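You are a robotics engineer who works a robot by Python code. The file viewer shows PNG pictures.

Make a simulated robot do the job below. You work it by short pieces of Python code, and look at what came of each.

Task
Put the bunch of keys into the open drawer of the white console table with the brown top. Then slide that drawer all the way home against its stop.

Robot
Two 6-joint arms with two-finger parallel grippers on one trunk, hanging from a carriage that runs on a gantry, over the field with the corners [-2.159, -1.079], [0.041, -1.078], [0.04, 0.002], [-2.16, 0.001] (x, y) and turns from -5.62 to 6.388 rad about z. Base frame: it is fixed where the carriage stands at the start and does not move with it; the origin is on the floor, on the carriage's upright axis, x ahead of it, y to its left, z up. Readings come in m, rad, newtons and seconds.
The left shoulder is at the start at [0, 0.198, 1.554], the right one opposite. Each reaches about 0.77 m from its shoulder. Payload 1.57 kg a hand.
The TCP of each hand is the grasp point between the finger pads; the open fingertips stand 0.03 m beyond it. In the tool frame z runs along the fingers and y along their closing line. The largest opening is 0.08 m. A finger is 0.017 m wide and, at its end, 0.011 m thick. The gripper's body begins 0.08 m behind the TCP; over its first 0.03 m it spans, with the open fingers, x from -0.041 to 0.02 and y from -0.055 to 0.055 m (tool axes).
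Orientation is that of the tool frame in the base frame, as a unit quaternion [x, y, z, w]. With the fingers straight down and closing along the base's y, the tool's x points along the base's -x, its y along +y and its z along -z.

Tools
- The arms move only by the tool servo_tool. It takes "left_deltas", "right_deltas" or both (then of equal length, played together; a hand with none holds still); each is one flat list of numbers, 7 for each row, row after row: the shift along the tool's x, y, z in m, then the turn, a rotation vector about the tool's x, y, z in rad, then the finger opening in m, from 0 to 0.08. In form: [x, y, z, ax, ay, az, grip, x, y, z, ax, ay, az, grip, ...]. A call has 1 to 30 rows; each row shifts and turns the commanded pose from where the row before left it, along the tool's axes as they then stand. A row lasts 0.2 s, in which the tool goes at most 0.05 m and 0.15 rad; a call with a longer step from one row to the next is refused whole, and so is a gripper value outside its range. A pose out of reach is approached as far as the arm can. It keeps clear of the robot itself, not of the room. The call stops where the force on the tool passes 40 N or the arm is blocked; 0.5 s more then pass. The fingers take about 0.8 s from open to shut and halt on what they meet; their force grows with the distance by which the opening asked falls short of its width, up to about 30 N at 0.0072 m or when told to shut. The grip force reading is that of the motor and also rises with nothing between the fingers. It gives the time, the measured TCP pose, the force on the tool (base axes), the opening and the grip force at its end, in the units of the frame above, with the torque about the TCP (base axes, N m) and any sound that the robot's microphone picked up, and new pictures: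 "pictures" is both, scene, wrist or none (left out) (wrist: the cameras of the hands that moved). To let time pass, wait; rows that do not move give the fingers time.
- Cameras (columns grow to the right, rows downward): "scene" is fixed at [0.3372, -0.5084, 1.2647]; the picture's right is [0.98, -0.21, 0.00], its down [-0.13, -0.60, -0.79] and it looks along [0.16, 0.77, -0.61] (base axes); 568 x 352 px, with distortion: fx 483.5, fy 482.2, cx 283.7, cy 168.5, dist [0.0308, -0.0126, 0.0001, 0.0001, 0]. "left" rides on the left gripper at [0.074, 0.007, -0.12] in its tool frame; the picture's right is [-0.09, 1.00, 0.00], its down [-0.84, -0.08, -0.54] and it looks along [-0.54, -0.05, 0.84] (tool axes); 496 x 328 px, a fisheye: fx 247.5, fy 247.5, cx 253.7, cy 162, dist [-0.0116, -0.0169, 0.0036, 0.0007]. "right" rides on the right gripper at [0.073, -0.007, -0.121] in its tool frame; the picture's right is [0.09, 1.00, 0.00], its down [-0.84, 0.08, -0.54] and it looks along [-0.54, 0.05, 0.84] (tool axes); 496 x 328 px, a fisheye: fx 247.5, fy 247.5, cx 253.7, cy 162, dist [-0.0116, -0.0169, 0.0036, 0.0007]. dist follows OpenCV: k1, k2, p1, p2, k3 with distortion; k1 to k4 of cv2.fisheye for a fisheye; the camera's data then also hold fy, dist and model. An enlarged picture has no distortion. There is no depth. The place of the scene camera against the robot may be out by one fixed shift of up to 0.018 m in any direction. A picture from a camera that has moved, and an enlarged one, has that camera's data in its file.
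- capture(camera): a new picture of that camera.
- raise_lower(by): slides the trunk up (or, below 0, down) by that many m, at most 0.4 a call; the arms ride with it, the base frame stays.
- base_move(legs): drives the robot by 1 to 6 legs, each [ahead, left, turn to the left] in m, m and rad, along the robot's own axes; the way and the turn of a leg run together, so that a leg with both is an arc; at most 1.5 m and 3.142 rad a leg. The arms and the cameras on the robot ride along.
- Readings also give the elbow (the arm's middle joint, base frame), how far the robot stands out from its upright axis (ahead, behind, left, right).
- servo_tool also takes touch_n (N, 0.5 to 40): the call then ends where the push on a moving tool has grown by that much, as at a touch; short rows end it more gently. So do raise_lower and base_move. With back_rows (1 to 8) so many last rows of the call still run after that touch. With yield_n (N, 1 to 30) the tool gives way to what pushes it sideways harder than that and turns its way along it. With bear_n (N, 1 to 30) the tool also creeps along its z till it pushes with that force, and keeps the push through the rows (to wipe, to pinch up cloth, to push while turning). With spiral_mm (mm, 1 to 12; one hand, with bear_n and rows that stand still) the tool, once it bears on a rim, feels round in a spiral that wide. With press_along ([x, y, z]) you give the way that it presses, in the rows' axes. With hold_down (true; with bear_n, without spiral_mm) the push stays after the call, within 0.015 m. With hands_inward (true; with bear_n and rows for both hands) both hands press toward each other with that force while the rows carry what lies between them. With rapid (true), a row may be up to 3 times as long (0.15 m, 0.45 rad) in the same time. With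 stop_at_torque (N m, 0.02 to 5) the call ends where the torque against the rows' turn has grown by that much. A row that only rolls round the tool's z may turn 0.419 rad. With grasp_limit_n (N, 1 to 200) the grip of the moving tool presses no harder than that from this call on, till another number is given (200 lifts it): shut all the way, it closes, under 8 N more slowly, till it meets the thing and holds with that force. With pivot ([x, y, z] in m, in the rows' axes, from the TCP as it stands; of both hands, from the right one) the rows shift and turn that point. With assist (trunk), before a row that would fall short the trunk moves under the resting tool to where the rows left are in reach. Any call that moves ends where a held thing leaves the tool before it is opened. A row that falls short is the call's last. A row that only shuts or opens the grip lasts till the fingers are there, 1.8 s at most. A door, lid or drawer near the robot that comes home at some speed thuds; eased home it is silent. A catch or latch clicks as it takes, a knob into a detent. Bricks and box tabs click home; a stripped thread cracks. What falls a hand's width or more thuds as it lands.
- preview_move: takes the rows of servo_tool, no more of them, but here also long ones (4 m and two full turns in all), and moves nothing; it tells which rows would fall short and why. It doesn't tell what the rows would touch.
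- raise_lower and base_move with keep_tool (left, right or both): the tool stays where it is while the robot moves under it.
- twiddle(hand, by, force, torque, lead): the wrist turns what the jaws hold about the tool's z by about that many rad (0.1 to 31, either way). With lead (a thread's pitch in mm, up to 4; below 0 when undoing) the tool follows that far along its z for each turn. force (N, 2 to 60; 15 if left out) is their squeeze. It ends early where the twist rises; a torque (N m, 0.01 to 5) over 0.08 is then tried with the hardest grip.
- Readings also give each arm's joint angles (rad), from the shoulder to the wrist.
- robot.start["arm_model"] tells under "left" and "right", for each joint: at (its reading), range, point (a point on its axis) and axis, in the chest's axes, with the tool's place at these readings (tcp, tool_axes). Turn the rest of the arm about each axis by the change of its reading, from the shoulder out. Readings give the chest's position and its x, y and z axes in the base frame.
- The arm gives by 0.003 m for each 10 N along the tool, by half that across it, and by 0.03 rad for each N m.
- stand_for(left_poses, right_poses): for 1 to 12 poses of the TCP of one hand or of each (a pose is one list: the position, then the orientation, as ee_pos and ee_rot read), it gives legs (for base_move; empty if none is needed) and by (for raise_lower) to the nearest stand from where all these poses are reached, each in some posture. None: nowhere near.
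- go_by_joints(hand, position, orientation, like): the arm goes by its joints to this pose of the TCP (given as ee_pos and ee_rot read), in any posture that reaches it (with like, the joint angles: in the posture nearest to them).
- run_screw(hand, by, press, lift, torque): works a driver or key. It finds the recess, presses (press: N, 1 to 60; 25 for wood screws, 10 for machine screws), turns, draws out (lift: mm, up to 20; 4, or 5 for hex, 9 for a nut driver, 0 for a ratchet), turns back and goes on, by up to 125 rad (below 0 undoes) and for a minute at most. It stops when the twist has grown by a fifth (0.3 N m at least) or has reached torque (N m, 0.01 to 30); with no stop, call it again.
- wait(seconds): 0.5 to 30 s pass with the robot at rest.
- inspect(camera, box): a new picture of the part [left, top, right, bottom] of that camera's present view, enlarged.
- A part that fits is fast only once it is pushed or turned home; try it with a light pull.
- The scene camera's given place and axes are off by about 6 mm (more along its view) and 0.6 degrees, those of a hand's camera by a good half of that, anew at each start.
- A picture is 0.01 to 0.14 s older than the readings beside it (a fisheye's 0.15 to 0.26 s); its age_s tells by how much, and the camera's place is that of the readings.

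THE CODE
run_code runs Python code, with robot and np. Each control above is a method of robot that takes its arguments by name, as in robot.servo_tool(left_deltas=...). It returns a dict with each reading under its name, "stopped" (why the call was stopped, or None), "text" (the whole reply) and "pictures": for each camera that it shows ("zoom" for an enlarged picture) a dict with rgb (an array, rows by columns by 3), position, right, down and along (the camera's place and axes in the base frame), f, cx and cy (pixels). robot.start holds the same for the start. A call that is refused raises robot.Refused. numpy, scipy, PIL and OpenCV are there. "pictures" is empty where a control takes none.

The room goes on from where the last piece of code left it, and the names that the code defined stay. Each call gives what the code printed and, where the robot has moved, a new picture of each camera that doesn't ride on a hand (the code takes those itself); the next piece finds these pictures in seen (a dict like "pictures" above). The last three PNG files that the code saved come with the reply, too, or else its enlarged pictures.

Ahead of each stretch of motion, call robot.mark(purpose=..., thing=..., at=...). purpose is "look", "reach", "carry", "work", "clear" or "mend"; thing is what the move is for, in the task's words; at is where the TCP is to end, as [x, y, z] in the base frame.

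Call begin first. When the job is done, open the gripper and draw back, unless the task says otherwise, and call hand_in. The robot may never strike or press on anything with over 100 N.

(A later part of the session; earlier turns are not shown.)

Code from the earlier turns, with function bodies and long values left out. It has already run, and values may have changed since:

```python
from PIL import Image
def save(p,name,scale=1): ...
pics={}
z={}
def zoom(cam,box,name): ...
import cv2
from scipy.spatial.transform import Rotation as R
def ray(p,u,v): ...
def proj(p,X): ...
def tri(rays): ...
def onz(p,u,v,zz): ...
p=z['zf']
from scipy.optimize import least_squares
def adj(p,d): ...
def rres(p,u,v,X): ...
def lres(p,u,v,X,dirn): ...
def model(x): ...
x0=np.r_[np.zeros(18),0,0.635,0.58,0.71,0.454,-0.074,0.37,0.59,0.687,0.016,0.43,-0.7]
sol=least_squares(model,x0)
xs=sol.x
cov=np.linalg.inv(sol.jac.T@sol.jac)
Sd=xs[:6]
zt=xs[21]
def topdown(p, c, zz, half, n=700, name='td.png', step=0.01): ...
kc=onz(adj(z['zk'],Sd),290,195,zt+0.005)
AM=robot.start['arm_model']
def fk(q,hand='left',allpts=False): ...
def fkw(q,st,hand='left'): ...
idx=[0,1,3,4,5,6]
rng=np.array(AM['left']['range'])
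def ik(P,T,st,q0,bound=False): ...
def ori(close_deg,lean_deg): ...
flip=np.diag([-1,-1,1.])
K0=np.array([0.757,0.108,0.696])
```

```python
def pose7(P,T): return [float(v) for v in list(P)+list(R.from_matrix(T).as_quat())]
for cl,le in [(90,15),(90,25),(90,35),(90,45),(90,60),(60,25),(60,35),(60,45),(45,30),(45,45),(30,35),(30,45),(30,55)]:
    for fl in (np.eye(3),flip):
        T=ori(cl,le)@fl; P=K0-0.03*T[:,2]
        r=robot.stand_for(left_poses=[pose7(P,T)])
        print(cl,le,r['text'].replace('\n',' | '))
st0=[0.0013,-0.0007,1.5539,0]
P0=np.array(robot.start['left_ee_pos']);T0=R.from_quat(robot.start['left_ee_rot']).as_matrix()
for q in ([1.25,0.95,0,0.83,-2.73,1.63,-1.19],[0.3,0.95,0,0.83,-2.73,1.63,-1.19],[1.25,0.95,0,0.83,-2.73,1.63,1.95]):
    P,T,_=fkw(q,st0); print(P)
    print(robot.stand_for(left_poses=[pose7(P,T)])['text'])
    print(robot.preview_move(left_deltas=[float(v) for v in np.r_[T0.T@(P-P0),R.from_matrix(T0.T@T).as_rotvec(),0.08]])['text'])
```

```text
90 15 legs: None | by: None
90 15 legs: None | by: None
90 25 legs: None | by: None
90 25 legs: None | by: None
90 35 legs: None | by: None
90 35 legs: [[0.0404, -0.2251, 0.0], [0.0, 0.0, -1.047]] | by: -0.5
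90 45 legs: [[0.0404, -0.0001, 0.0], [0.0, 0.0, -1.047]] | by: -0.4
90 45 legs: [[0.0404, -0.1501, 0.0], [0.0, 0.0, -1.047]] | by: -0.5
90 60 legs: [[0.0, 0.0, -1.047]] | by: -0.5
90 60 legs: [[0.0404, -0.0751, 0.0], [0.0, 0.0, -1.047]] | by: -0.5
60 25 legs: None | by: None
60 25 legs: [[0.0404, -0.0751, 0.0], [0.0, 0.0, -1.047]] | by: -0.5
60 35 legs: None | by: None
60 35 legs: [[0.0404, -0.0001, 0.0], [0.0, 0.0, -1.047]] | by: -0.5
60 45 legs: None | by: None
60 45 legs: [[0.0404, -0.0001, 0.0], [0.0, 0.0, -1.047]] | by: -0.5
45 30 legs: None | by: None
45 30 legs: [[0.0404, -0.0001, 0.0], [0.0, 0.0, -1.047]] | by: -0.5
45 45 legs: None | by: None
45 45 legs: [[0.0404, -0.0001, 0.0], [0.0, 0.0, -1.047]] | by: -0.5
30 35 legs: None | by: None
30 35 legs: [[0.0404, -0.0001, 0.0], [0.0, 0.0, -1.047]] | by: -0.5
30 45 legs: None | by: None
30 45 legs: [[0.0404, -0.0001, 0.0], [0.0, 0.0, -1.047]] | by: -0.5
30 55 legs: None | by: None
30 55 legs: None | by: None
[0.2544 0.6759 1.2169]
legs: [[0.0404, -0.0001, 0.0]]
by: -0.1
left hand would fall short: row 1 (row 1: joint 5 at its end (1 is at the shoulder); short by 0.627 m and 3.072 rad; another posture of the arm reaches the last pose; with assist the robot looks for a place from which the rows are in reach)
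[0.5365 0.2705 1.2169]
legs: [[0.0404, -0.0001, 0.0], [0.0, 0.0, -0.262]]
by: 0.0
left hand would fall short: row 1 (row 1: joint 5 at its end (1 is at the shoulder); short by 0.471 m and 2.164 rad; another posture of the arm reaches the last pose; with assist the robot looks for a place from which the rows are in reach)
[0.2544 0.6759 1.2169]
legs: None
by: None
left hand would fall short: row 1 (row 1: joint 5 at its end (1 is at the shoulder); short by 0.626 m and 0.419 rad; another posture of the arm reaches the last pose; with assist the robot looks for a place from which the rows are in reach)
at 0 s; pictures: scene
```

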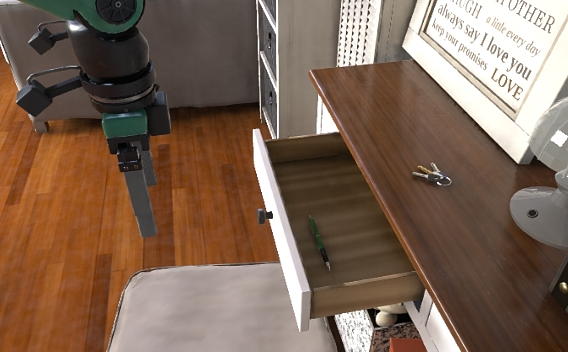

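```python
from scipy.spatial.transform import Slerp
def O(cl,le,pi=0):
    T=ori(cl,le)@flip
    c=np.radians(cl); h=np.array([np.sin(c),-np.cos(c),0])
    return R.from_rotvec(h*np.radians(pi)).as_matrix()@T
qs=np.array(robot.start['left_joint angles']); qr=np.array(robot.start['right_joint angles'])
Pr,Tr,ptr=fkw(qr,st0,'right')
def seg(a,b,n=8): return [a+(b-a)*t for t in np.linspace(0,1,n)]
rpts=np.array(seg(ptr[3],ptr[5])+seg(ptr[5],Pr+0.03*Tr[:,2]))
qg=np.array([0,0.5,0,0.6,-2.3,0.6,-1.2])
for A,TA in [(np.array([0.49,0.11,0.99]),O(15,25,42)),(np.array([0.47,0.11,0.97]),O(15,25,42)),(np.array([0.50,0.11,1.0]),O(15,25,45))]:
    print('z',TA[:,2])
    qA,e,m=ik(A,TA,st0,qg); print('A',qA,e,m)
    L=0;pp=None
    for t in np.linspace(0,1,9):
        P,T,pts=fkw(qs+(qA-qs)*t,st0)
        lp=np.array(seg(pts[3],pts[5])+seg(pts[5],P+0.03*T[:,2])+[P+T@[0.09,0,-0.13]])
        print('  ',P,round(np.linalg.norm(lp[:,None]-rpts[None],axis=2).min(),3))
    q=qA
    for dz in (0.1,0.2,0.3,0.4):
        q,e,m=ik(A,TA,[0,0,1.554-dz,0],q); print(' trunk',dz,q,round(e,4),round(m,3))
B=np.array([0.64,0.12,0.83]);TB=O(20,25,28)
for t in np.linspace(0,1,4):
    q,e,m=ik(A+(B-A)*t,Slerp([0,1],R.from_matrix([TA,TB]))(t).as_matrix(),[0,0,1.154,0],q); print('AB',q,round(e,4),round(m,3))
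for t in np.linspace(0,1,6):
    q,e,m=ik(B,TB,[0.04*t,0,1.154,-1.2*t],q); print('turn',q,round(e,4),round(m,3))
TG=O(25,25); G=K0-0.03*TG[:,2]; H=G+[0,0,0.07]
for t in np.linspace(0,1,5):
    q,e,m=ik(B+(H-B)*t,Slerp([0,1],R.from_matrix([TB,TG]))(t).as_matrix(),[0.04,0,1.154,-1.2],q); print('BH',q,round(e,4),round(m,3))
print(ik(G,TG,[0.04,0,1.09,-1.2],q))
```

```text
z [ 0.6952 -0.2513 -0.6735]
A [-0.0973  0.388   0.      0.6693 -2.4806  0.3019 -1.9408] 1.9493957778142494e-11 0.3817454074457731
   [0.2351 0.1448 0.863 ] 0.202
   [0.2994 0.1834 0.8776] 0.202
   [0.3624 0.2038 0.9066] 0.203
   [0.4178 0.2045 0.9419] 0.204
   [0.4605 0.1884 0.975 ] 0.207
   [0.4881 0.162  0.9986] 0.211
   [0.5004 0.1341 1.0086] 0.217
   [0.4997 0.1142 1.0045] 0.206
   [0.49 0.11 0.99] 0.168
 trunk 0.1 [-0.099   0.2209  0.      1.3889 -2.8885  0.8096 -1.4774] 0.0 -0.026
 trunk 0.2 [-0.099   0.2557  0.      1.765  -2.9466  1.2107 -1.3703] 0.0 -0.084
 trunk 0.3 [-0.099   0.4135  0.      1.9904 -2.9593  1.5872 -1.2978] 0.0 -0.097
 trunk 0.4 [-0.099   0.6694  0.      2.0788 -2.947   1.9256 -1.2325] 0.0 -0.085
z [ 0.6952 -0.2513 -0.6735]
A [-0.1035  0.3679  0.      0.5948 -2.2471  0.2304 -2.1792] 2.6996491967798624e-09 0.5599255885249952
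   [0.2351 0.1448 0.863 ] 0.202
   [0.2907 0.181  0.8736] 0.203
   [0.3458 0.2019 0.896 ] 0.204
   [0.3957 0.2061 0.9239] 0.206
   [0.436  0.1951 0.951 ] 0.208
   [0.4639 0.1732 0.9716] 0.211
   [0.4782 0.1469 0.9821] 0.215
   [0.4795 0.1235 0.9811] 0.196
   [0.47 0.11 0.97] 0.154
 trunk 0.1 [-0.1053  0.1592  0.      1.3892 -2.8788  0.7487 -1.4911] 0.0 -0.016
 trunk 0.2 [-0.1053  0.1747  0.      1.793  -2.9473  1.1575 -1.3753] 0.0 -0.085
 trunk 0.3 [-0.1053  0.3197  0.      2.0471 -2.9638  1.55   -1.3002] 0.0 -0.101
 trunk 0.4 [-0.1053  0.5754  0.      2.1659 -2.9524  1.9183 -1.2314] 0.0 -0.09
z [ 0.7284 -0.2424 -0.6409]
A [-0.1025  0.3924  0.      0.6754 -2.4478  0.2635 -1.9891] 4.668733505368962e-10 0.4145238136305718
   [0.2351 0.1448 0.863 ] 0.202
   [0.2988 0.1829 0.8776] 0.202
   [0.3615 0.2036 0.9065] 0.203
   [0.4171 0.2054 0.9419] 0.204
   [0.4608 0.1907 0.9758] 0.206
   [0.4901 0.1655 1.0011] 0.21
   [0.5048 0.1379 1.0135] 0.216
   [0.5069 0.1168 1.0121] 0.208
   [0.5  0.11 1.  ] 0.17
 trunk 0.1 [-0.1042  0.2297  0.      1.3875 -2.9014  0.7683 -1.4857] 0.0 -0.039
 trunk 0.2 [-0.1042  0.2669  0.      1.7601 -2.9611  1.1695 -1.3826] 0.0 -0.099
 trunk 0.3 [-0.1042  0.4261  0.      1.9817 -2.9755  1.5447 -1.3158] 0.0 -0.113
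 trunk 0.4 [-0.1042  0.6819  0.      2.0662 -2.9672  1.8801 -1.2578] 0.0 -0.105
AB [-0.1042  0.6819  0.      2.0662 -2.9672  1.8801 -1.2578] 0.0 -0.105
AB [-0.0804  0.6945  0.      1.7463 -2.9524  1.6613 -1.2621] 0.0 -0.09
AB [-0.061   0.7865  0.      1.3251 -2.9302  1.4228 -1.279 ] 0.0 -0.068
AB [-0.0445  1.0758  0.      0.5119 -2.868   0.9986 -1.3666] 0.0 -0.006
turn [-0.0445  1.0758  0.      0.5119 -2.868   0.9986 -1.3666] 0.0 -0.006
turn [ 0.2025  0.7517  0.      1.192  -2.9023  1.345  -1.2763] 0.0 -0.04
turn [ 0.4788  0.5676  0.      1.5491 -2.8876  1.5207 -1.2655] 0.0 -0.025
turn [ 0.793   0.4294  0.      1.8005 -2.8458  1.6462 -1.2937] 0.0 0.017
turn [ 1.1504  0.3316  0.      1.9677 -2.7785  1.7411 -1.3571] 0.0 0.084
turn [ 1.5434  0.2811  0.      2.0502 -2.6938  1.8147 -1.4498] 0.0 0.169
BH [ 1.5434  0.2811  0.      2.0502 -2.6938  1.8147 -1.4498] 0.0 0.169
BH [ 1.5146  0.4127  0.      1.8334 -2.7069  1.8298 -1.3936] 0.0 0.155
BH [ 1.494   0.552   0.      1.5733 -2.7128  1.8137 -1.3552] 0.0 0.15
BH [ 1.479   0.7134  0.      1.2437 -2.7143  1.7553 -1.3395] 0.0 0.148
BH [ 1.4679  0.9518  0.      0.7251 -2.7117  1.5963 -1.3738] 0.0 0.151
(array([ 1.4679,  0.954 ,  0.    ,  0.6952, -2.7119,  1.5711, -1.3853]), np.float64(3.0618997203994247e-13), np.float64(0.15046631539377886))
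at 0 s; pictures: none, as the robot has not moved
```

```python
A=np.array([0.49,0.115,1.0]);TA=O(-2,23,44)
B=np.array([0.63,0.115,0.84]);TB=O(5,25,30)
qA,e,m=ik(A,TA,st0,qg); print('A',qA,e,m)
for t in np.linspace(0,1,9):
    P,T,pts=fkw(qs+(qA-qs)*t,st0)
    lp=np.array(seg(pts[3],pts[5])+seg(pts[5],P+0.03*T[:,2])+[P+T@[0.09,0,-0.13]])
    print('  ',P,round(np.linalg.norm(lp[:,None]-rpts[None],axis=2).min(),3))
def clr(q,st):
    P,T,pts=fkw(q,st); Pr,Tr,ptr=fkw(qr,st,'right')
    rp=np.array(seg(ptr[1],ptr[3])+seg(ptr[3],ptr[5])+seg(ptr[5],Pr+0.03*Tr[:,2]))
    lp=np.array(seg(pts[3],pts[5])+seg(pts[5],P+0.03*T[:,2])+[P+T@[0.09,0,-0.13]])
    return round(np.linalg.norm(lp[:,None]-rp[None],axis=2).min(),3),pts[3]
q=qA
for dz in (0.05,0.1,0.2,0.3,0.4):
    st=[0,0,1.554-dz,0];q,e,m=ik(A,TA,st,q); print(' trunk',dz,q,round(e,4),round(m,3),clr(q,st))
for t in np.linspace(0,1,4):
    st=[0,0,1.154,0];q,e,m=ik(A+(B-A)*t,Slerp([0,1],R.from_matrix([TA,TB]))(t).as_matrix(),st,q); print('AB',q,round(e,4),round(m,3),clr(q,st))
for t in np.linspace(0,1,6):
    st=[0.04*t,0,1.154,-1.2*t];q,e,m=ik(B,TB,st,q); print('turn',q,round(e,4),round(m,3),clr(q,st))
print(robot.preview_move(left_deltas=[float(v) for v in np.r_[T0.T@(A-P0),R.from_matrix(T0.T@TA).as_rotvec(),0.08]])['text'])
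```

```text
A [ 0.0257  0.4466  0.      0.6026 -2.1291  0.53   -2.5633] 3.3629061456805814e-08 0.4386442705617437
   [0.2351 0.1448 0.863 ] 0.202
   [0.3048 0.179  0.8775] 0.205
   [0.3705 0.1984 0.9059] 0.21
   [0.4271 0.2011 0.9408] 0.216
   [0.4705 0.189  0.9745] 0.225
   [0.4983 0.1668 1.0001] 0.235
   [0.5098 0.1418 1.013 ] 0.246
   [0.5063 0.1221 1.0122] 0.213
   [0.49  0.115 1.   ] 0.18
 trunk 0.05 [ 0.0235  0.3118  0.      1.0702 -2.4674  0.7542 -2.1448] 0.0 0.395 (np.float64(0.185), array([0.1247, 0.2025, 1.226 ]))
 trunk 0.1 [ 0.0235  0.2697  0.      1.3498 -2.5879  0.9489 -1.9631] 0.0 0.274 (np.float64(0.203), array([0.1129, 0.2022, 1.171 ]))
 trunk 0.2 [ 0.0235  0.3076  0.      1.7195 -2.683   1.3069 -1.7455] 0.0 0.179 (np.float64(0.265), array([0.1236, 0.2025, 1.0755]))
 trunk 0.3 [ 0.0235  0.4654  0.      1.9341 -2.6988  1.6429 -1.5832] 0.0 0.164 (np.float64(0.315), array([0.1658, 0.2034, 0.9983]))
 trunk 0.4 [ 0.0235  0.7156  0.      2.0111 -2.6662  1.9367 -1.4352] 0.0 0.07 (np.float64(0.335), array([0.2239, 0.2048, 0.9474]))
AB [ 0.0235  0.7156  0.      2.0111 -2.6662  1.9367 -1.4352] 0.0 0.07 (np.float64(0.335), array([0.2239, 0.2048, 0.9474]))
AB [ 0.0134  0.7267  0.      1.7013 -2.7157  1.7273 -1.5034] 0.0 0.147 (np.float64(0.335), array([0.2262, 0.2026, 0.9499]))
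AB [ 0.0066  0.8138  0.      1.2927 -2.7359  1.4923 -1.5657] 0.0 0.126 (np.float64(0.345), array([0.2432, 0.2012, 0.9703]))
AB [ 0.0022  1.0927  0.      0.5023 -2.6938  1.0835 -1.7125] 0.0 0.169 (np.float64(0.395), array([0.2843, 0.2002, 1.0444]))
turn [ 0.0022  1.0927  0.      0.5023 -2.6938  1.0835 -1.7125] 0.0 0.169 (np.float64(0.395), array([0.2843, 0.2002, 1.0444]))
turn [ 0.2548  0.7672  0.      1.1891 -2.7374  1.4183 -1.5677] 0.0 0.125 (np.float64(0.389), array([0.2898, 0.1973, 0.9592]))
turn [ 0.5375  0.5869  0.      1.5428 -2.7202  1.5923 -1.533 ] 0.0 0.142 (np.float64(0.412), array([0.3035, 0.1882, 0.9203]))
turn [ 0.8582  0.4549  0.      1.7871 -2.6745  1.722  -1.5444] 0.0 0.188 (np.float64(0.437), array([0.3172, 0.1725, 0.8966]))
turn [ 1.2198  0.3657  0.      1.9437 -2.6057  1.8255 -1.5943] 0.0 0.182 (np.float64(0.458), array([0.3304, 0.1503, 0.8831]))
turn [ 1.6118  0.3249  0.      2.0125 -2.5255  1.9094 -1.6755] 0.0 0.098 (np.float64(0.473), array([0.3437, 0.1237, 0.8776]))
every row is in reach
at 0 s; pictures: scene
```

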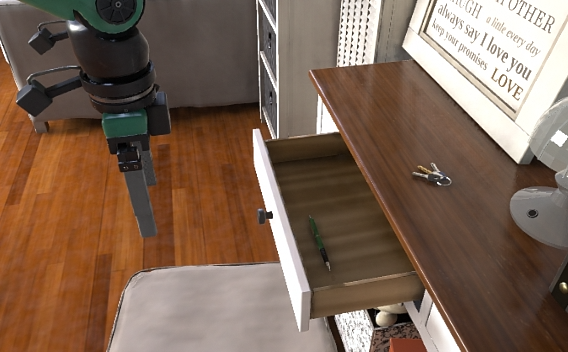

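```python
def fl(v): return [float(a) for a in v]
def state(r):
    return np.array(r['left_ee_pos']),R.from_quat(r['left_ee_rot']).as_matrix()
robot.mark(purpose='reach',thing='bunch of keys',at=fl(A))
r=robot.go_by_joints(hand='left',position=fl(A),orientation=fl(R.from_matrix(TA).as_quat()),like=fl(qA))
print(r['text'])
```

```text
time_s: 3.4
left_ee_pos: [0.4896, 0.115, 1.0009]
left_ee_rot: [-0.577, 0.706, -0.392, 0.122]
left_ft_force: [-0.2, -0.6, -0.4]
left_wrist_torque: [-0.04, 0.01, -0.05]
left_width: 0.0799
left_grip_force: 0.0
left_joint angles: [0.028, 0.459, 0.0, 0.578, -2.11, 0.527, -2.59]
left_elbow: [0.1667, 0.2033, 1.2966]
right_ee_pos: [0.2703, -0.0537, 0.8922]
right_ee_rot: [-0.001, 1.0, 0.0, 0.0]
right_ft_force: [-0.3, 0.2, 0.3]
right_wrist_torque: [0.03, 0.05, 0.03]
right_width: 0.0798
right_grip_force: 0.0
right_joint angles: [-0.497, 0.342, 0.0, 0.616, 0.0, -0.956, 0.497]
right_elbow: [0.1187, -0.1344, 1.278]
trunk travel left (down, up): [-0.553, 0.083]
robot x, y, heading: [-0.0024, -0.0012, -0.001]
stands out: [0.548, 0.094, 0.267, 0.285]
chest position: [0.0013, -0.0007, 1.5539]
chest axes: [[1.0, 0.0, 0.0], [0.0, 1.0, 0.0], [0.0, 0.0, 1.0]]
at 3 s; pictures: scene
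```

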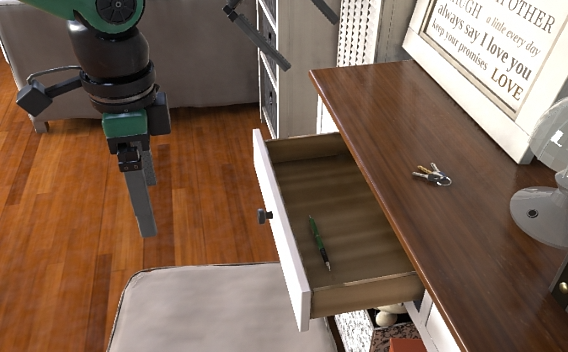

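```python
pA=robot.capture(camera='left')['pictures']['left']; save(pA,'lA.png',2)
u,v=proj(pA,K0); print(u,v)
zoom('left',[int(u-35),int(v-35),int(u+35),int(v+35)],'zkA')
```

```text
269.1787488129685 129.7567600031406
zkA (496, 496, 3) {'position': array([0.3878, 0.0978, 1.0943]), 'right': array([-0.6865,  0.1116, -0.7185]), 'down': array([-0.0263,  0.9836,  0.1779]), 'along': array([ 0.7266,  0.1411, -0.6724]), 'f': 1683.6, 'cx': 138.4, 'cy': 482.2, 'age_s': 0.202}
at 3 s; pictures: lA.png, zkA.png
```

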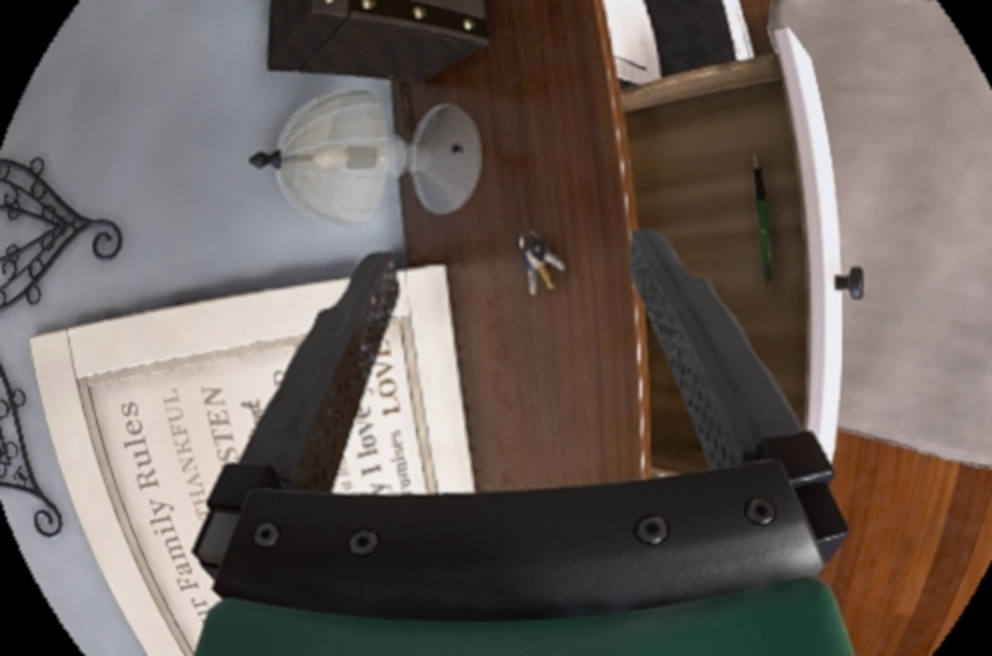

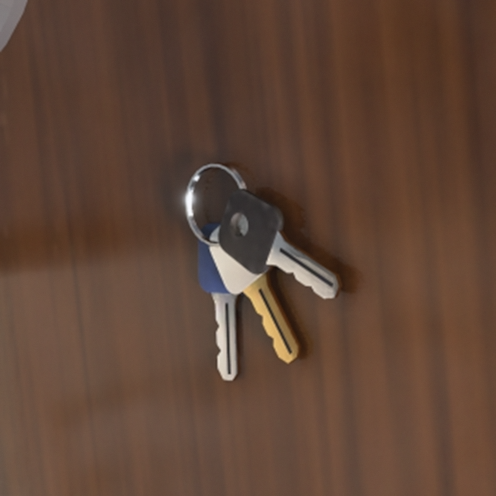

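```python
feat={'zk':dict(bk=(164,181),gd=(201,137),bl=(283,119),hole=(311,211)),'zkA':dict(bk=(333,285),gd=(291,352),bl=(229,373),hole=(239,225))}
for k in feat['zk']:
    print(k,tri([ray(adj(z['zk'],Sd),*feat['zk'][k]),ray(z['zkA'],*feat['zkA'][k])]))
print('pen tip',tri([ray(adj(z['zd'],Sd),277,240),ray(pA,378,77)]),tri([ray(adj(z['zd'],Sd),247,157),ray(pA,384.5,143)]))
def rows_from(P,T,wps):
    out=[]
    for Pn,Tn,g in wps:
        out+=fl(np.r_[T.T@(Pn-P),R.from_matrix(T.T@Tn).as_rotvec(),g]); P,T=Pn,Tn
    return out
def ease(n):
    t=np.arange(1,n+1)/n; return 0.5*t+0.5*(3*t*t-2*t**3)
def line(P,T,P1,T1,g0,g1,n):
    sl=Slerp([0,1],R.from_matrix([T,T1]))
    return [(P+(P1-P)*s,sl(min(s,1)).as_matrix(),g0+(g1-g0)*s) for s in ease(n)]
robot.mark(purpose='reach',thing='bunch of keys',at=fl(A))
r=robot.raise_lower(by=-0.4,keep_tool='left'); print(r['text'])
P,T=state(r)
rows=rows_from(P,T,line(P,T,B,TB,0.08,0.08,7))
print(robot.preview_move(left_deltas=rows)['text'])
```

```text
bk (array([0.7139, 0.1174, 0.7076]), [0.0016, 0.0016])
gd (array([0.7348, 0.137 , 0.7055]), [0.0016, 0.0016])
bl (array([0.7644, 0.1432, 0.7028]), [0.0015, 0.0015])
hole (array([0.7498, 0.0967, 0.7068]), [0.0015, 0.0015])
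pen tip (array([0.5343, 0.0187, 0.5968]), [0.001, 0.001]) (array([0.5315, 0.1515, 0.6084]), [0.0015, 0.0015])
time_s: 10.2
left_ee_pos: [0.4901, 0.1152, 1.0009]
left_ee_rot: [-0.577, 0.706, -0.393, 0.121]
left_ft_force: [0.2, -0.2, 0.2]
left_wrist_torque: [0.01, -0.01, 0.01]
left_width: 0.0799
left_grip_force: 0.1
left_joint angles: [0.03, 0.719, 0.0, 2.011, -2.658, 1.939, -1.436]
left_elbow: [0.2241, 0.203, 0.9462]
right_ee_pos: [0.2692, -0.054, 0.4922]
right_ee_rot: [-0.001, 1.0, 0.0, 0.0]
right_ft_force: [-0.3, 0.0, -0.5]
right_wrist_torque: [0.02, 0.01, -0.01]
right_width: 0.0798
right_grip_force: 0.1
right_joint angles: [-0.497, 0.34, 0.0, 0.623, 0.0, -0.962, 0.497]
right_elbow: [0.1153, -0.1382, 0.8806]
trunk travel left (down, up): [-0.153, 0.483]
robot x, y, heading: [-0.0024, -0.0012, -0.001]
stands out: [0.548, 0.094, 0.265, 0.285]
chest position: [0.0001, -0.0008, 1.1537]
chest axes: [[1.0, 0.0, 0.0], [0.0, 1.0, 0.0], [0.0, 0.0, 1.0]]
every row is in reach
at 10 s; pictures: scene
```

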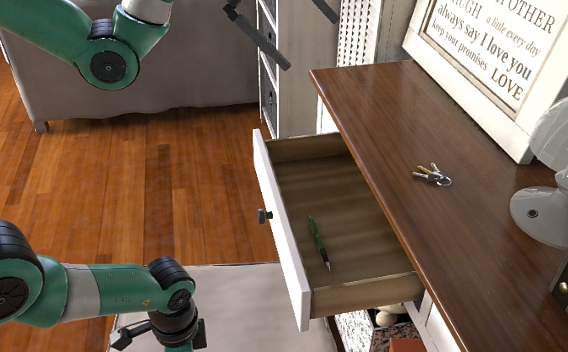

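```python
robot.mark(purpose='reach',thing='bunch of keys',at=fl(B))
rows=rows_from(P,T,line(P,T,B,TB,0.08,0.08,7))
rows=np.array(rows).reshape(-1,7); rows[:,6]=[0.076,0.072,0.068,0.064,0.06,0.06,0.06]
r=robot.servo_tool(left_deltas=fl(rows.ravel())); print(r['text'])
if r['stopped'] is None:
    r=robot.base_move(legs=[[0.04,0,0],[0,0,-1.17]],keep_tool='left'); print(r['text'])
pB=robot.capture(camera='left')['pictures']['left']; save(pB,'lB.png',2)
u,v=proj(pB,[0.75,0.108,0.703]); print(u,v)
zoom('left',[int(u-48),int(v-48),int(u+48),int(v+48)],'zkB')
```

```text
time_s: 12.3
left_ee_pos: [0.6318, 0.1154, 0.8396]
left_ee_rot: [-0.658, 0.678, -0.325, 0.047]
left_ft_force: [-0.7, -0.3, -0.9]
left_wrist_torque: [0.04, 0.01, -0.03]
left_width: 0.0601
left_grip_force: 0.0
left_joint angles: [0.003, 1.094, 0.0, 0.499, -2.697, 1.079, -1.714]
left_elbow: [0.2841, 0.1989, 1.0427]
right_ee_pos: [0.2692, -0.0541, 0.4922]
right_ee_rot: [-0.001, 1.0, 0.0, 0.0]
right_ft_force: [0.2, 0.6, -0.8]
right_wrist_torque: [0.02, -0.01, 0.05]
right_width: 0.0798
right_grip_force: 0.0
right_joint angles: [-0.497, 0.34, 0.0, 0.623, 0.0, -0.962, 0.497]
right_elbow: [0.1153, -0.1382, 0.8806]
left joints allow a turn about the tool's z of: [1.222, -4.712]
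trunk travel left (down, up): [-0.153, 0.483]
robot x, y, heading: [-0.0024, -0.0012, -0.001]
stands out: [0.683, 0.094, 0.263, 0.285]
chest position: [0.0002, -0.0008, 1.1537]
chest axes: [[1.0, 0.0, 0.0001], [0.0, 1.0, 0.0], [-0.0001, 0.0, 1.0]]
time_s: 23.1
left_ee_pos: [0.6292, 0.1216, 0.8397]
left_ee_rot: [-0.659, 0.676, -0.327, 0.048]
left_ft_force: [0.1, -0.1, -0.1]
left_wrist_torque: [0.01, 0.01, -0.01]
left_width: 0.0601
left_grip_force: 0.0
left_joint angles: [1.569, 0.328, 0.0, 2.002, -2.531, 1.894, -1.674]
left_elbow: [0.3411, 0.131, 0.8786]
right_ee_pos: [0.0974, -0.27, 0.492]
right_ee_rot: [0.547, 0.837, -0.001, 0.001]
right_ft_force: [0.4, -0.9, -0.2]
right_wrist_torque: [0.01, 0.01, 0.02]
right_width: 0.0798
right_grip_force: 0.0
right_joint angles: [-0.497, 0.34, 0.0, 0.623, 0.0, -0.962, 0.497]
right_elbow: [-0.0378, -0.1632, 0.8792]
trunk travel left (down, up): [-0.153, 0.483]
robot x, y, heading: [0.0408, 0.0023, -1.156]
stands out: [0.319, 0.094, 0.637, 0.285]
chest position: [0.0401, -0.0012, 1.1526]
chest axes: [[0.3995, -0.9167, 0.0], [0.9167, 0.3995, 0.0], [0.0, -0.0001, 1.0]]
230.7024902637743 123.55094101835998
zkB (496, 496, 3) {'position': array([0.5544, 0.0991, 0.9562]), 'right': array([-0.8445,  0.0034, -0.5354]), 'down': array([-0.0952,  0.9831,  0.1564]), 'along': array([ 0.527 ,  0.1831, -0.8299]), 'f': 1189.5, 'cx': 372.8, 'cy': 451.3, 'age_s': 0.177}
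at 23 s; pictures: scene, lB.png, zkB.png
```

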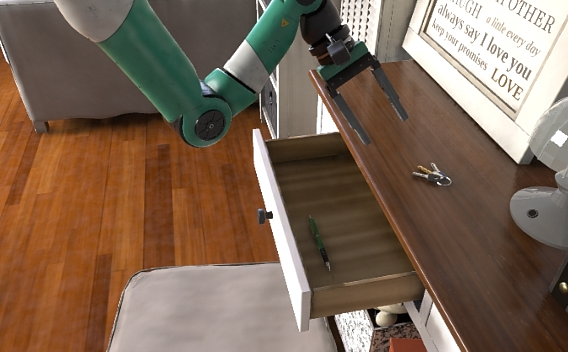

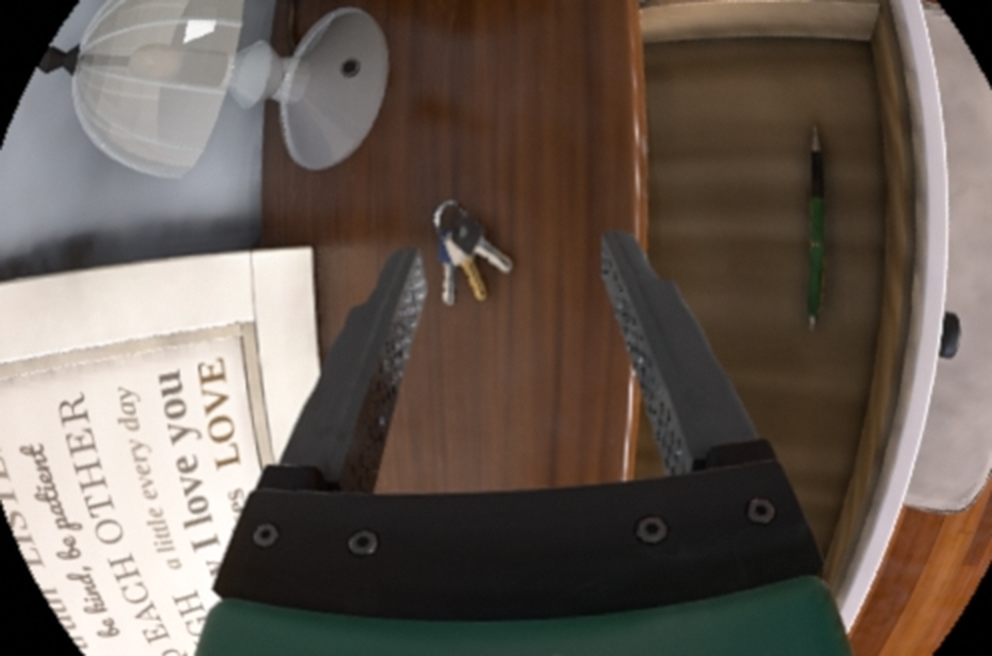

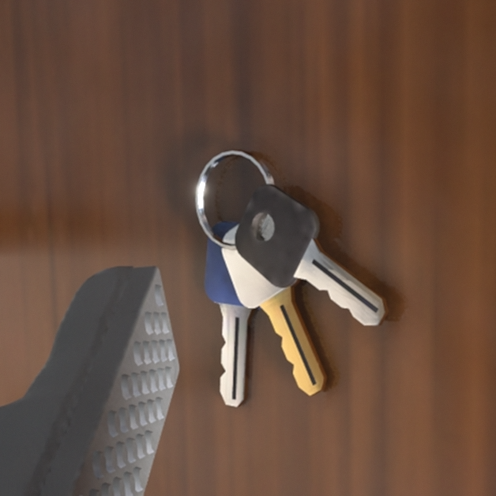

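```python
feat['zkB']=dict(bk=(376,311),gd=(314,384),bl=(234,399),hole=(263,226))
for k in feat['zk']:
    print(k,tri([ray(adj(z['zk'],Sd),*feat['zk'][k]),ray(z['zkB'],*feat['zkB'][k])]),tri([ray(adj(z['zk'],Sd),*feat['zk'][k]),ray(z['zkA'],*feat['zkA'][k]),ray(z['zkB'],*feat['zkB'][k])]))
PB,TBm=state(r)
topdown(z['zkB'],[0.75,0.108],0.705,0.06,name='td.png')
p=zoom('left',[180,70,340,230],'zfB')
im=p['rgb'].astype(np.uint8).copy()
im=cv2.resize(im,None,fx=2,fy=2,interpolation=cv2.INTER_CUBIC)
for sy in (-1,1):
    for dx in (-0.0085,0.0085):
        for dz in (0.03,0.02,0.0):
            u,v=proj(p,PB+TBm@[dx,sy*0.03,dz]); cv2.circle(im,(int(2*u),int(2*v)),3,(255,0,0) if dz==0.03 else (0,255,0),-1)
Image.fromarray(im).save('fing.png')
```

```text
bk (array([0.7142, 0.1188, 0.7065]), [0.002, 0.002]) (array([0.7135, 0.118 , 0.7069]), [0.0024, 0.0012, 0.0018])
gd (array([0.7352, 0.1388, 0.7039]), [0.0021, 0.0021]) (array([0.7344, 0.1378, 0.7046]), [0.0024, 0.0011, 0.002])
bl (array([0.7651, 0.1455, 0.7006]), [0.0022, 0.0022]) (array([0.7641, 0.1442, 0.7016]), [0.0024, 0.0011, 0.0023])
hole (array([0.75  , 0.0981, 0.7054]), [0.0022, 0.0022]) (array([0.7494, 0.0973, 0.7058]), [0.0024, 0.001, 0.002])
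zfB (496, 496, 3) {'position': array([0.5544, 0.0991, 0.9562]), 'right': array([-0.8445,  0.0034, -0.5354]), 'down': array([-0.0952,  0.9831,  0.1564]), 'along': array([ 0.527 ,  0.1831, -0.8299]), 'f': 700.2, 'cx': 226.6, 'cy': 288.0, 'age_s': 0.177}
at 23 s; pictures: td.png, zfB.png, fing.png
```

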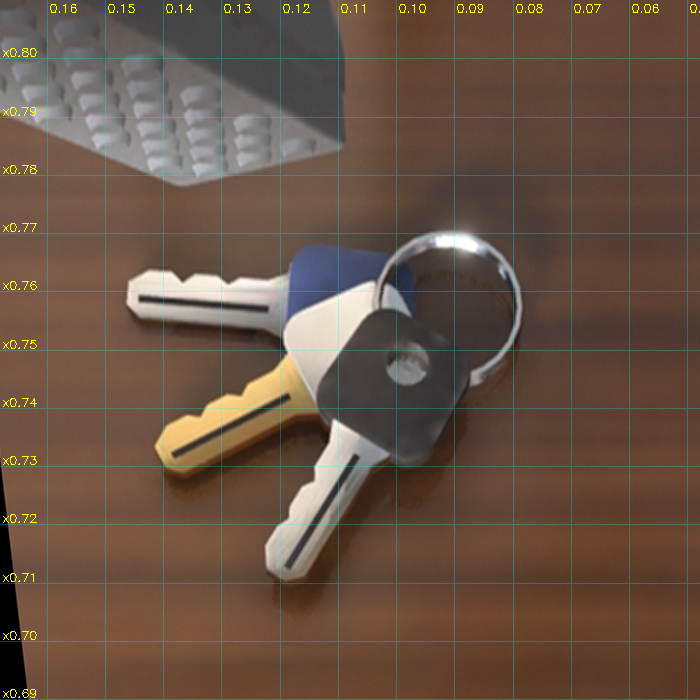

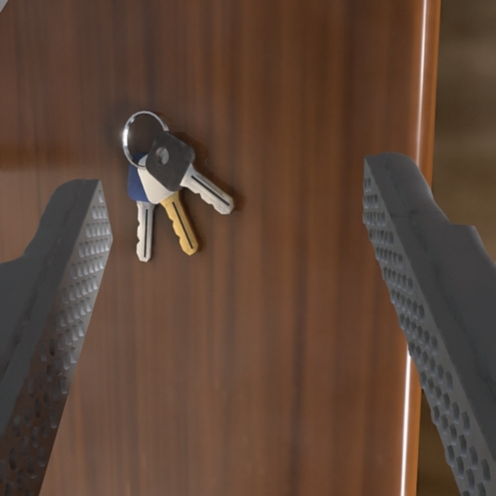

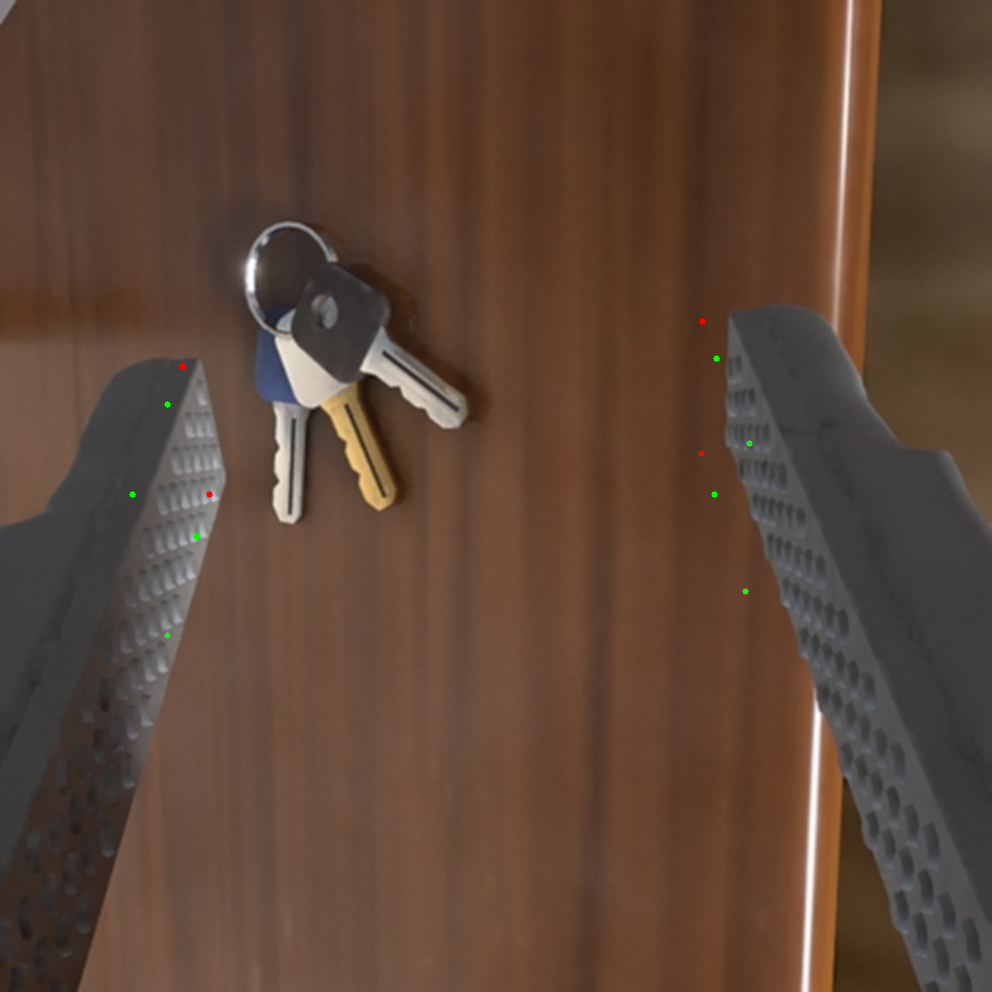

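```python
def adjL(p,d):
    # d in camera axes
    M=np.c_[p['right'],p['down'],p['along']]
    return adj(p,np.r_[M@d[:3],M@d[3:6]])
fobs=[((198,359),(0.0085,-0.03,0.03)),((225,481),(-0.0085,-0.03,0.03)),((729,312),(0.0085,0.03,0.03)),((726,437),(-0.0085,0.03,0.03))]
names=['bk','gd','bl','hole']
def model2(x):
    dL=x[6:12]; M=np.c_[pics['left']['right'],pics['left']['down'],pics['left']['along']]
    x1=x[:30].copy(); x1[6:12]=np.r_[M@dL[:3],M@dL[3:]]
    rr=[model(x1)]
    for (u,v),c in fobs: rr.append(rres(adjL(z['zfB'],dL),u/2,v/2,PB+TBm@np.array(c))/0.003)
    for i,k in enumerate(names):
        X=x[30+3*i:33+3*i]
        for n in feat:
            if k not in feat[n]: continue
            p=adj(z[n],x[:6]) if n=='zk' else adjL(z[n],dL)
            rr.append(rres(p,*feat[n][k],X)/(0.002 if n=='zk' else 0.004))
    return np.concatenate(rr)
x0=np.r_[xs,[0.714,0.118,0.707,0.734,0.138,0.705,0.764,0.144,0.702,0.749,0.097,0.706]]
def ba():
    global x2
    s=least_squares(model2,x0); x2=s.x; sd=np.sqrt(np.diag(np.linalg.inv(s.jac.T@s.jac)))
    print(s.cost,x2[:6],x2[6:12]); print(x2[18:30]); print(x2[30:].reshape(4,3),sd[30:33])
ba()
topdown(adjL(z['zkB'],x2[6:12]),[0.755,0.108],x2[35],0.06,name='td.png')
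st=[0.0401,-0.0012,1.1526,-1.16]; qn=np.array(r['left_joint angles'])
print(fkw(qn,st)[0],PB)
hole=x2[39:42]
for le in (20,22,25):
    TG=O(20,le); n=np.array([0.94,0.342,0]);h=np.array([0.342,-0.94,0])
    C=np.r_[hole[:2],x2[38]-0.003]+n*0.0035-h*0.0125
    G=C-TG@[-0.0085,0,0.03]; print(le,C,G)
    for up,dz in [(0.07,0),(0.05,0),(0,0.05),(0,0.07)]:
        s2=list(st);s2[2]-=dz; print('  ',up,dz,ik(G+[0,0,up],TG,s2,qn))
```

```text
9.0456198041699 [ 0.0014 -0.0033 -0.007  -0.0025  0.0024 -0.    ] [-0.003   0.0003  0.0015 -0.0056  0.0037  0.0006]
[-0.0023  0.6379  0.586   0.6959  0.4568 -0.0766  0.375   0.578   0.6756
  0.014   0.4344 -0.7758]
[[0.7148 0.1209 0.7056]
 [0.7356 0.1408 0.7033]
 [0.7652 0.1473 0.7003]
 [0.7504 0.1002 0.7046]] [0.0028 0.0013 0.0038]
[0.6308 0.1219 0.8382] [0.6292 0.1216 0.8397]
20 [0.7494 0.1132 0.6973] [0.7487 0.1153 0.7284]
   0.07 0 (array([ 1.375 ,  1.0059,  0.    ,  0.6688, -2.7953,  1.6228, -1.4096]), np.float64(5.133128608975278e-13), np.float64(0.067007949103004))
   0.05 0 (array([ 1.375 ,  1.0227,  0.    ,  0.5478, -2.7954,  1.5248, -1.445 ]), np.float64(2.5054005786789307e-10), np.float64(0.0669039744842701))
   0 0.05 (array([ 1.375 ,  1.0227,  0.    ,  0.5478, -2.7954,  1.5248, -1.445 ]), np.float64(2.5054005786789307e-10), np.float64(0.0669039744842701))
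   0 0.07 (array([ 1.375 ,  1.0059,  0.    ,  0.6688, -2.7953,  1.6228, -1.4096]), np.float64(5.133128608975278e-13), np.float64(0.067007949103004))
22 [0.7494 0.1132 0.6973] [0.7483 0.1163 0.7283]
   0.07 0 (array([ 1.3914,  0.9983,  0.    ,  0.6728, -2.76  ,  1.6199, -1.4244]), np.float64(2.3241346175288793e-13), np.float64(0.10238108548262481))
   0.05 0 (array([ 1.3914,  1.0157,  0.    ,  0.5506, -2.76  ,  1.5226, -1.4634]), np.float64(1.3698072995830575e-10), np.float64(0.10236367483902686))
   0 0.05 (array([ 1.3914,  1.0157,  0.    ,  0.5506, -2.76  ,  1.5226, -1.4634]), np.float64(1.3698072995830575e-10), np.float64(0.10236367483902686))
   0 0.07 (array([ 1.3914,  0.9983,  0.    ,  0.6728, -2.76  ,  1.6199, -1.4244]), np.float64(2.3241346175288793e-13), np.float64(0.10238108548262481))
25 [0.7494 0.1132 0.6973] [0.7477 0.1178 0.7281]
   0.07 0 (array([ 1.4156,  0.9896,  0.    ,  0.6707, -2.7069,  1.6126, -1.4485]), np.float64(9.174280170377503e-14), np.float64(0.15542280433576083))
   0.05 0 (array([ 1.4156,  1.0096,  0.    ,  0.543 , -2.7066,  1.5148, -1.4939]), np.float64(1.1176446570514685e-10), np.float64(0.15574625224078087))
   0 0.05 (array([ 1.4156,  1.0096,  0.    ,  0.543 , -2.7066,  1.5148, -1.4939]), np.float64(1.1176446570514685e-10), np.float64(0.15574625224078087))
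   0 0.07 (array([ 1.4156,  0.9896,  0.    ,  0.6707, -2.7069,  1.6126, -1.4485]), np.float64(9.668764111922142e-14), np.float64(0.15542280433572886))
at 23 s; pictures: td.png
```

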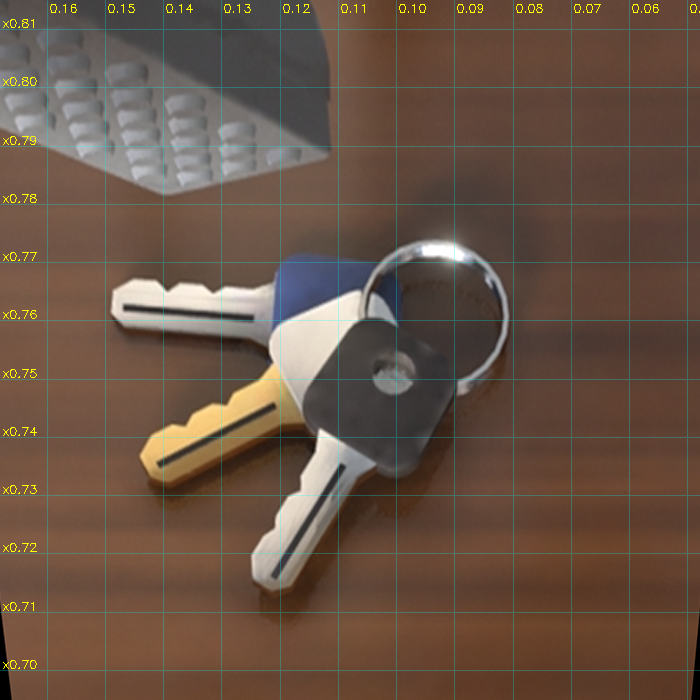

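```python
TG=O(20,21); C=np.array([0.750,0.1135,0.697]); G=C-TG@[-0.0085,0,0.03]; H=G+[0,0,0.06]
P,T=state(r)
rows=rows_from(P,T,line(P,T,H,TG,0.06,0.06,7))
pv=robot.preview_move(left_deltas=rows)['text'];print(pv)
if 'every row' in pv:
    robot.mark(purpose='reach',thing='bunch of keys',at=fl(H))
    r=robot.servo_tool(left_deltas=rows); print(r['text'])
    PH,TH=state(r); print(H,PH,TH)
    pH=robot.capture(camera='left')['pictures']['left']; save(pH,'lH.png',2)
    u,v=proj(pH,[0.75,0.112,0.703]); print(u,v)
    zoom('left',[int(u-70),int(v-70),int(u+70),int(v+70)],'zkH')
```

```text
every row is in reach
time_s: 25.1
left_ee_pos: [0.7485, 0.1155, 0.7868]
left_ee_rot: [0.805, -0.564, 0.15, 0.105]
left_ft_force: [0.3, -1.3, -0.2]
left_wrist_torque: [0.0, 0.04, 0.02]
left_width: 0.0601
left_grip_force: 0.0
left_joint angles: [1.384, 1.016, 0.0, 0.588, -2.779, 1.555, -1.44]
left_elbow: [0.4881, 0.139, 1.0211]
right_ee_pos: [0.0973, -0.2701, 0.492]
right_ee_rot: [0.547, 0.837, -0.001, 0.001]
right_ft_force: [-0.2, 1.1, 0.1]
right_wrist_torque: [-0.04, 0.02, -0.03]
right_width: 0.0798
right_grip_force: 0.0
right_joint angles: [-0.497, 0.34, 0.0, 0.623, 0.0, -0.962, 0.497]
right_elbow: [-0.0378, -0.1632, 0.8792]
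left joints allow a turn about the tool's z of: [1.571, -4.363]
trunk travel left (down, up): [-0.153, 0.483]
robot x, y, heading: [0.0407, 0.0023, -1.156]
stands out: [0.319, 0.094, 0.744, 0.285]
chest position: [0.04, -0.0013, 1.1526]
chest axes: [[0.3995, -0.9167, 0.0], [0.9167, 0.3995, 0.0], [0.0, 0.0, 1.0]]
[0.749  0.1161 0.7881] [0.7485 0.1155 0.7868] [[ 0.3186 -0.9399  0.1231]
 [-0.8769 -0.3415 -0.3384]
 [ 0.3601 -0.0002 -0.9329]]
254.75950769568877 135.16047999923848
zkH (496, 496, 3) {'position': array([0.7494, 0.0895, 0.9224]), 'right': array([-0.9648, -0.261 , -0.0337]), 'down': array([-0.2622,  0.943 ,  0.2048]), 'along': array([-0.0217,  0.2064, -0.9782]), 'f': 804.1, 'cx': 246.7, 'cy': 347.1, 'age_s': 0.199}
at 25 s; pictures: scene, lH.png, zkH.png
```

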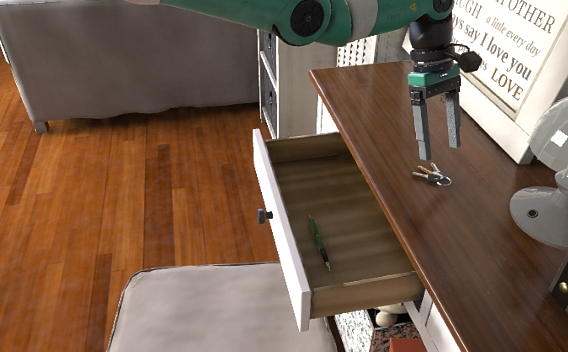

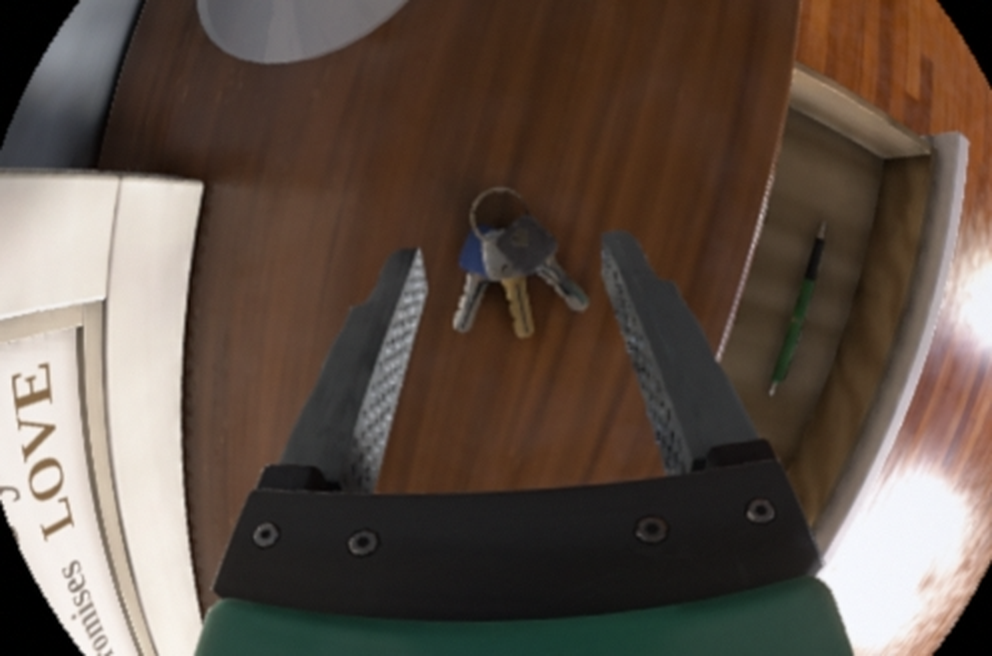

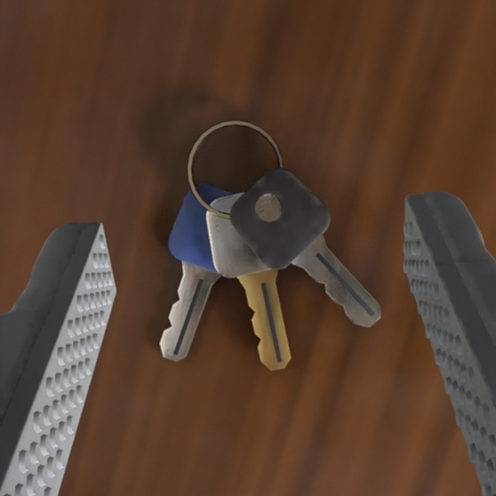

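```python
feat['zkH']=dict(bk=(373,314),gd=(279,362),bl=(175,354),hole=(268,207))
ba()
def overlay(p,P,T,w,zz,c=(0.752,0.11),half=0.055,name='td.png'):
    im=topdown(p,c,zz,half,name=name)
    px=lambda X:(int((c[1]+half-X[1])/(2*half)*699),int((c[0]+half-X[0])/(2*half)*699))
    for sy in (-1,1):
        a=P+T@[-0.0085,sy*w/2,0.03];b=P+T@[0.0085,sy*w/2,0.03]
        cv2.line(im,px(a),px(b),(255,0,0),2); cv2.circle(im,px(a),4,(255,255,0),-1)
    cv2.line(im,px(P+T@[-0.0085,-w/2,0.03]),px(P+T@[-0.0085,w/2,0.03]),(255,255,0),1)
    cv2.line(im,px(P+T@[0.0085,-w/2,0.03]),px(P+T@[0.0085,w/2,0.03]),(255,0,0),1)
    Image.fromarray(im).save(name)
pz=adjL(z['zkH'],x2[6:12])
overlay(pz,PH,TH,0.06,x2[35])
cb=onz(pz,168,246,x2[38]); ck=onz(pz,331,217,x2[32]); Cn=PH+TH@[-0.0085,0,0.03]
print(cb,ck,'n',(cb-Cn)@n,(ck-Cn)@n,'h',(cb-Cn)@h,(ck-Cn)@h)
```

```text
10.244282097703469 [ 0.0018 -0.0043 -0.006  -0.0033  0.0041 -0.0009] [-0.0031  0.0008  0.0014 -0.0029  0.0039  0.0011]
[-0.0029  0.6387  0.5872  0.6944  0.4569 -0.0769  0.3754  0.5765  0.6745
  0.014   0.4345 -0.7779]
[[0.7155 0.1199 0.7045]
 [0.7364 0.14   0.7021]
 [0.7653 0.1462 0.6998]
 [0.7508 0.0994 0.7039]] [0.0008 0.0008 0.0017]
[0.7745 0.1168 0.6998] [0.7339 0.0973 0.7045] n 0.02485439686784091 -0.019913881309269472 h 0.004811685399209232 0.009207303934793661
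at 25 s; pictures: td.png
```

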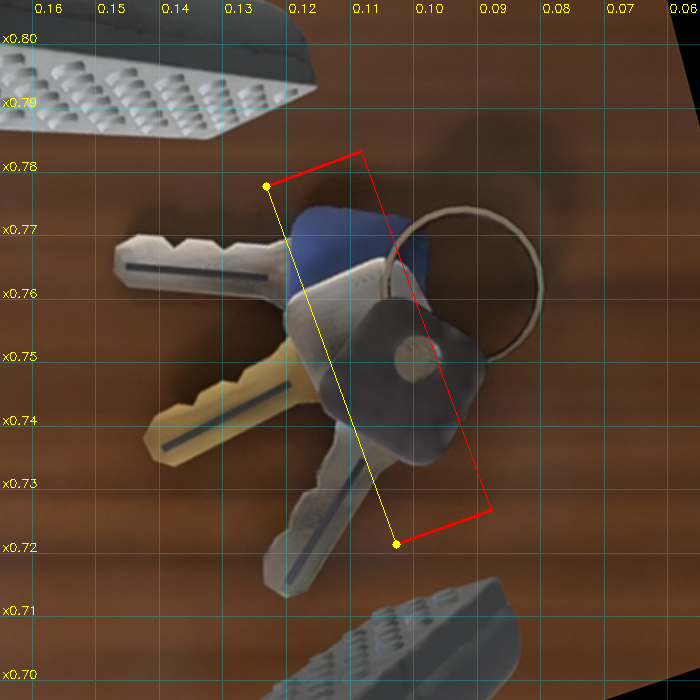

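```python
G=PH+n*0.0025-h*0.001; G[2]=0.696+0.031
robot.mark(purpose='reach',thing='bunch of keys',at=fl(G))
r=robot.raise_lower(by=-0.048); P,T=state(r); print(r['stopped'],P,r['left_ft_force'])
wps=[(np.r_[G[:2],P[2]-0.003],TG,0.06),(np.r_[G[:2],P[2]-0.006],TG,0.06)]
zz=P[2]-0.006
while zz>G[2]-0.005:
    zz-=0.001; wps.append((np.r_[G[:2],zz],TG,0.06))
rows=rows_from(P,T,wps)
pv=robot.preview_move(left_deltas=rows)['text'];print(pv)
if 'every row' in pv:
    r=robot.servo_tool(left_deltas=rows,touch_n=2.5); print(r['text'])
    P,T=state(r); print([P+T@[-0.0085,s*0.03,0.03] for s in (-1,1)])
zoom('left',[180,65,340,225],'zkG')
zoom('scene',[395,135,470,205],'zsG')
```

```text
None [0.7472 0.1161 0.7394] [0.1, 0.0, 0.3]
every row is in reach
time_s: 28.2
left_ee_pos: [0.7507, 0.1161, 0.7303]
left_ee_rot: [0.805, -0.564, 0.15, 0.105]
left_ft_force: [-0.7, -0.5, -0.8]
left_wrist_torque: [-0.02, 0.0, -0.02]
left_width: 0.0601
left_grip_force: 0.1
left_joint angles: [1.384, 1.061, 0.0, 0.459, -2.777, 1.477, -1.471]
left_elbow: [0.4954, 0.1395, 0.9861]
right_ee_pos: [0.0986, -0.2697, 0.4447]
right_ee_rot: [0.547, 0.837, -0.001, 0.001]
right_ft_force: [-0.2, -0.1, 0.3]
right_wrist_torque: [-0.01, 0.02, -0.03]
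right_width: 0.0798
right_grip_force: 0.1
right_joint angles: [-0.497, 0.339, 0.0, 0.628, 0.0, -0.965, 0.497]
right_elbow: [-0.0395, -0.1621, 0.8329]
left joints allow a turn about the tool's z of: [1.396, -4.538]
trunk travel left (down, up): [-0.105, 0.531]
robot x, y, heading: [0.0408, 0.0023, -1.156]
stands out: [0.319, 0.094, 0.747, 0.285]
chest position: [0.0395, -0.0006, 1.1048]
chest axes: [[0.3995, -0.9167, 0.0], [0.9167, 0.3995, 0.0], [0.0, 0.0, 1.0]]
stopped in row 7 (left hand): the force on the tool changed by as much as was asked; the commanded pose now lies on the row's line, as far along as the tool got
[array([0.7799, 0.1236, 0.6993]), array([0.7235, 0.1032, 0.6992])]
zkG (496, 496, 3) {'position': array([0.7524, 0.0902, 0.8681]), 'right': array([-0.9647, -0.2613, -0.0333]), 'down': array([-0.2624,  0.9427,  0.2063]), 'along': array([-0.0225,  0.2078, -0.9779]), 'f': 696.0, 'cx': 226.7, 'cy': 304.4, 'age_s': 0.186}
zsG (351, 568, 3) {'position': array([ 0.3372, -0.5084,  1.2647]), 'right': array([ 0.9781, -0.2081,  0.    ]), 'down': array([-0.127 , -0.5971, -0.7921]), 'along': array([ 0.1648,  0.7747, -0.6104]), 'f': 2423.3, 'cx': -459.4, 'cy': 167.8, 'age_s': 0.078}
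at 28 s; pictures: scene, zkG.png, zsG.png
```

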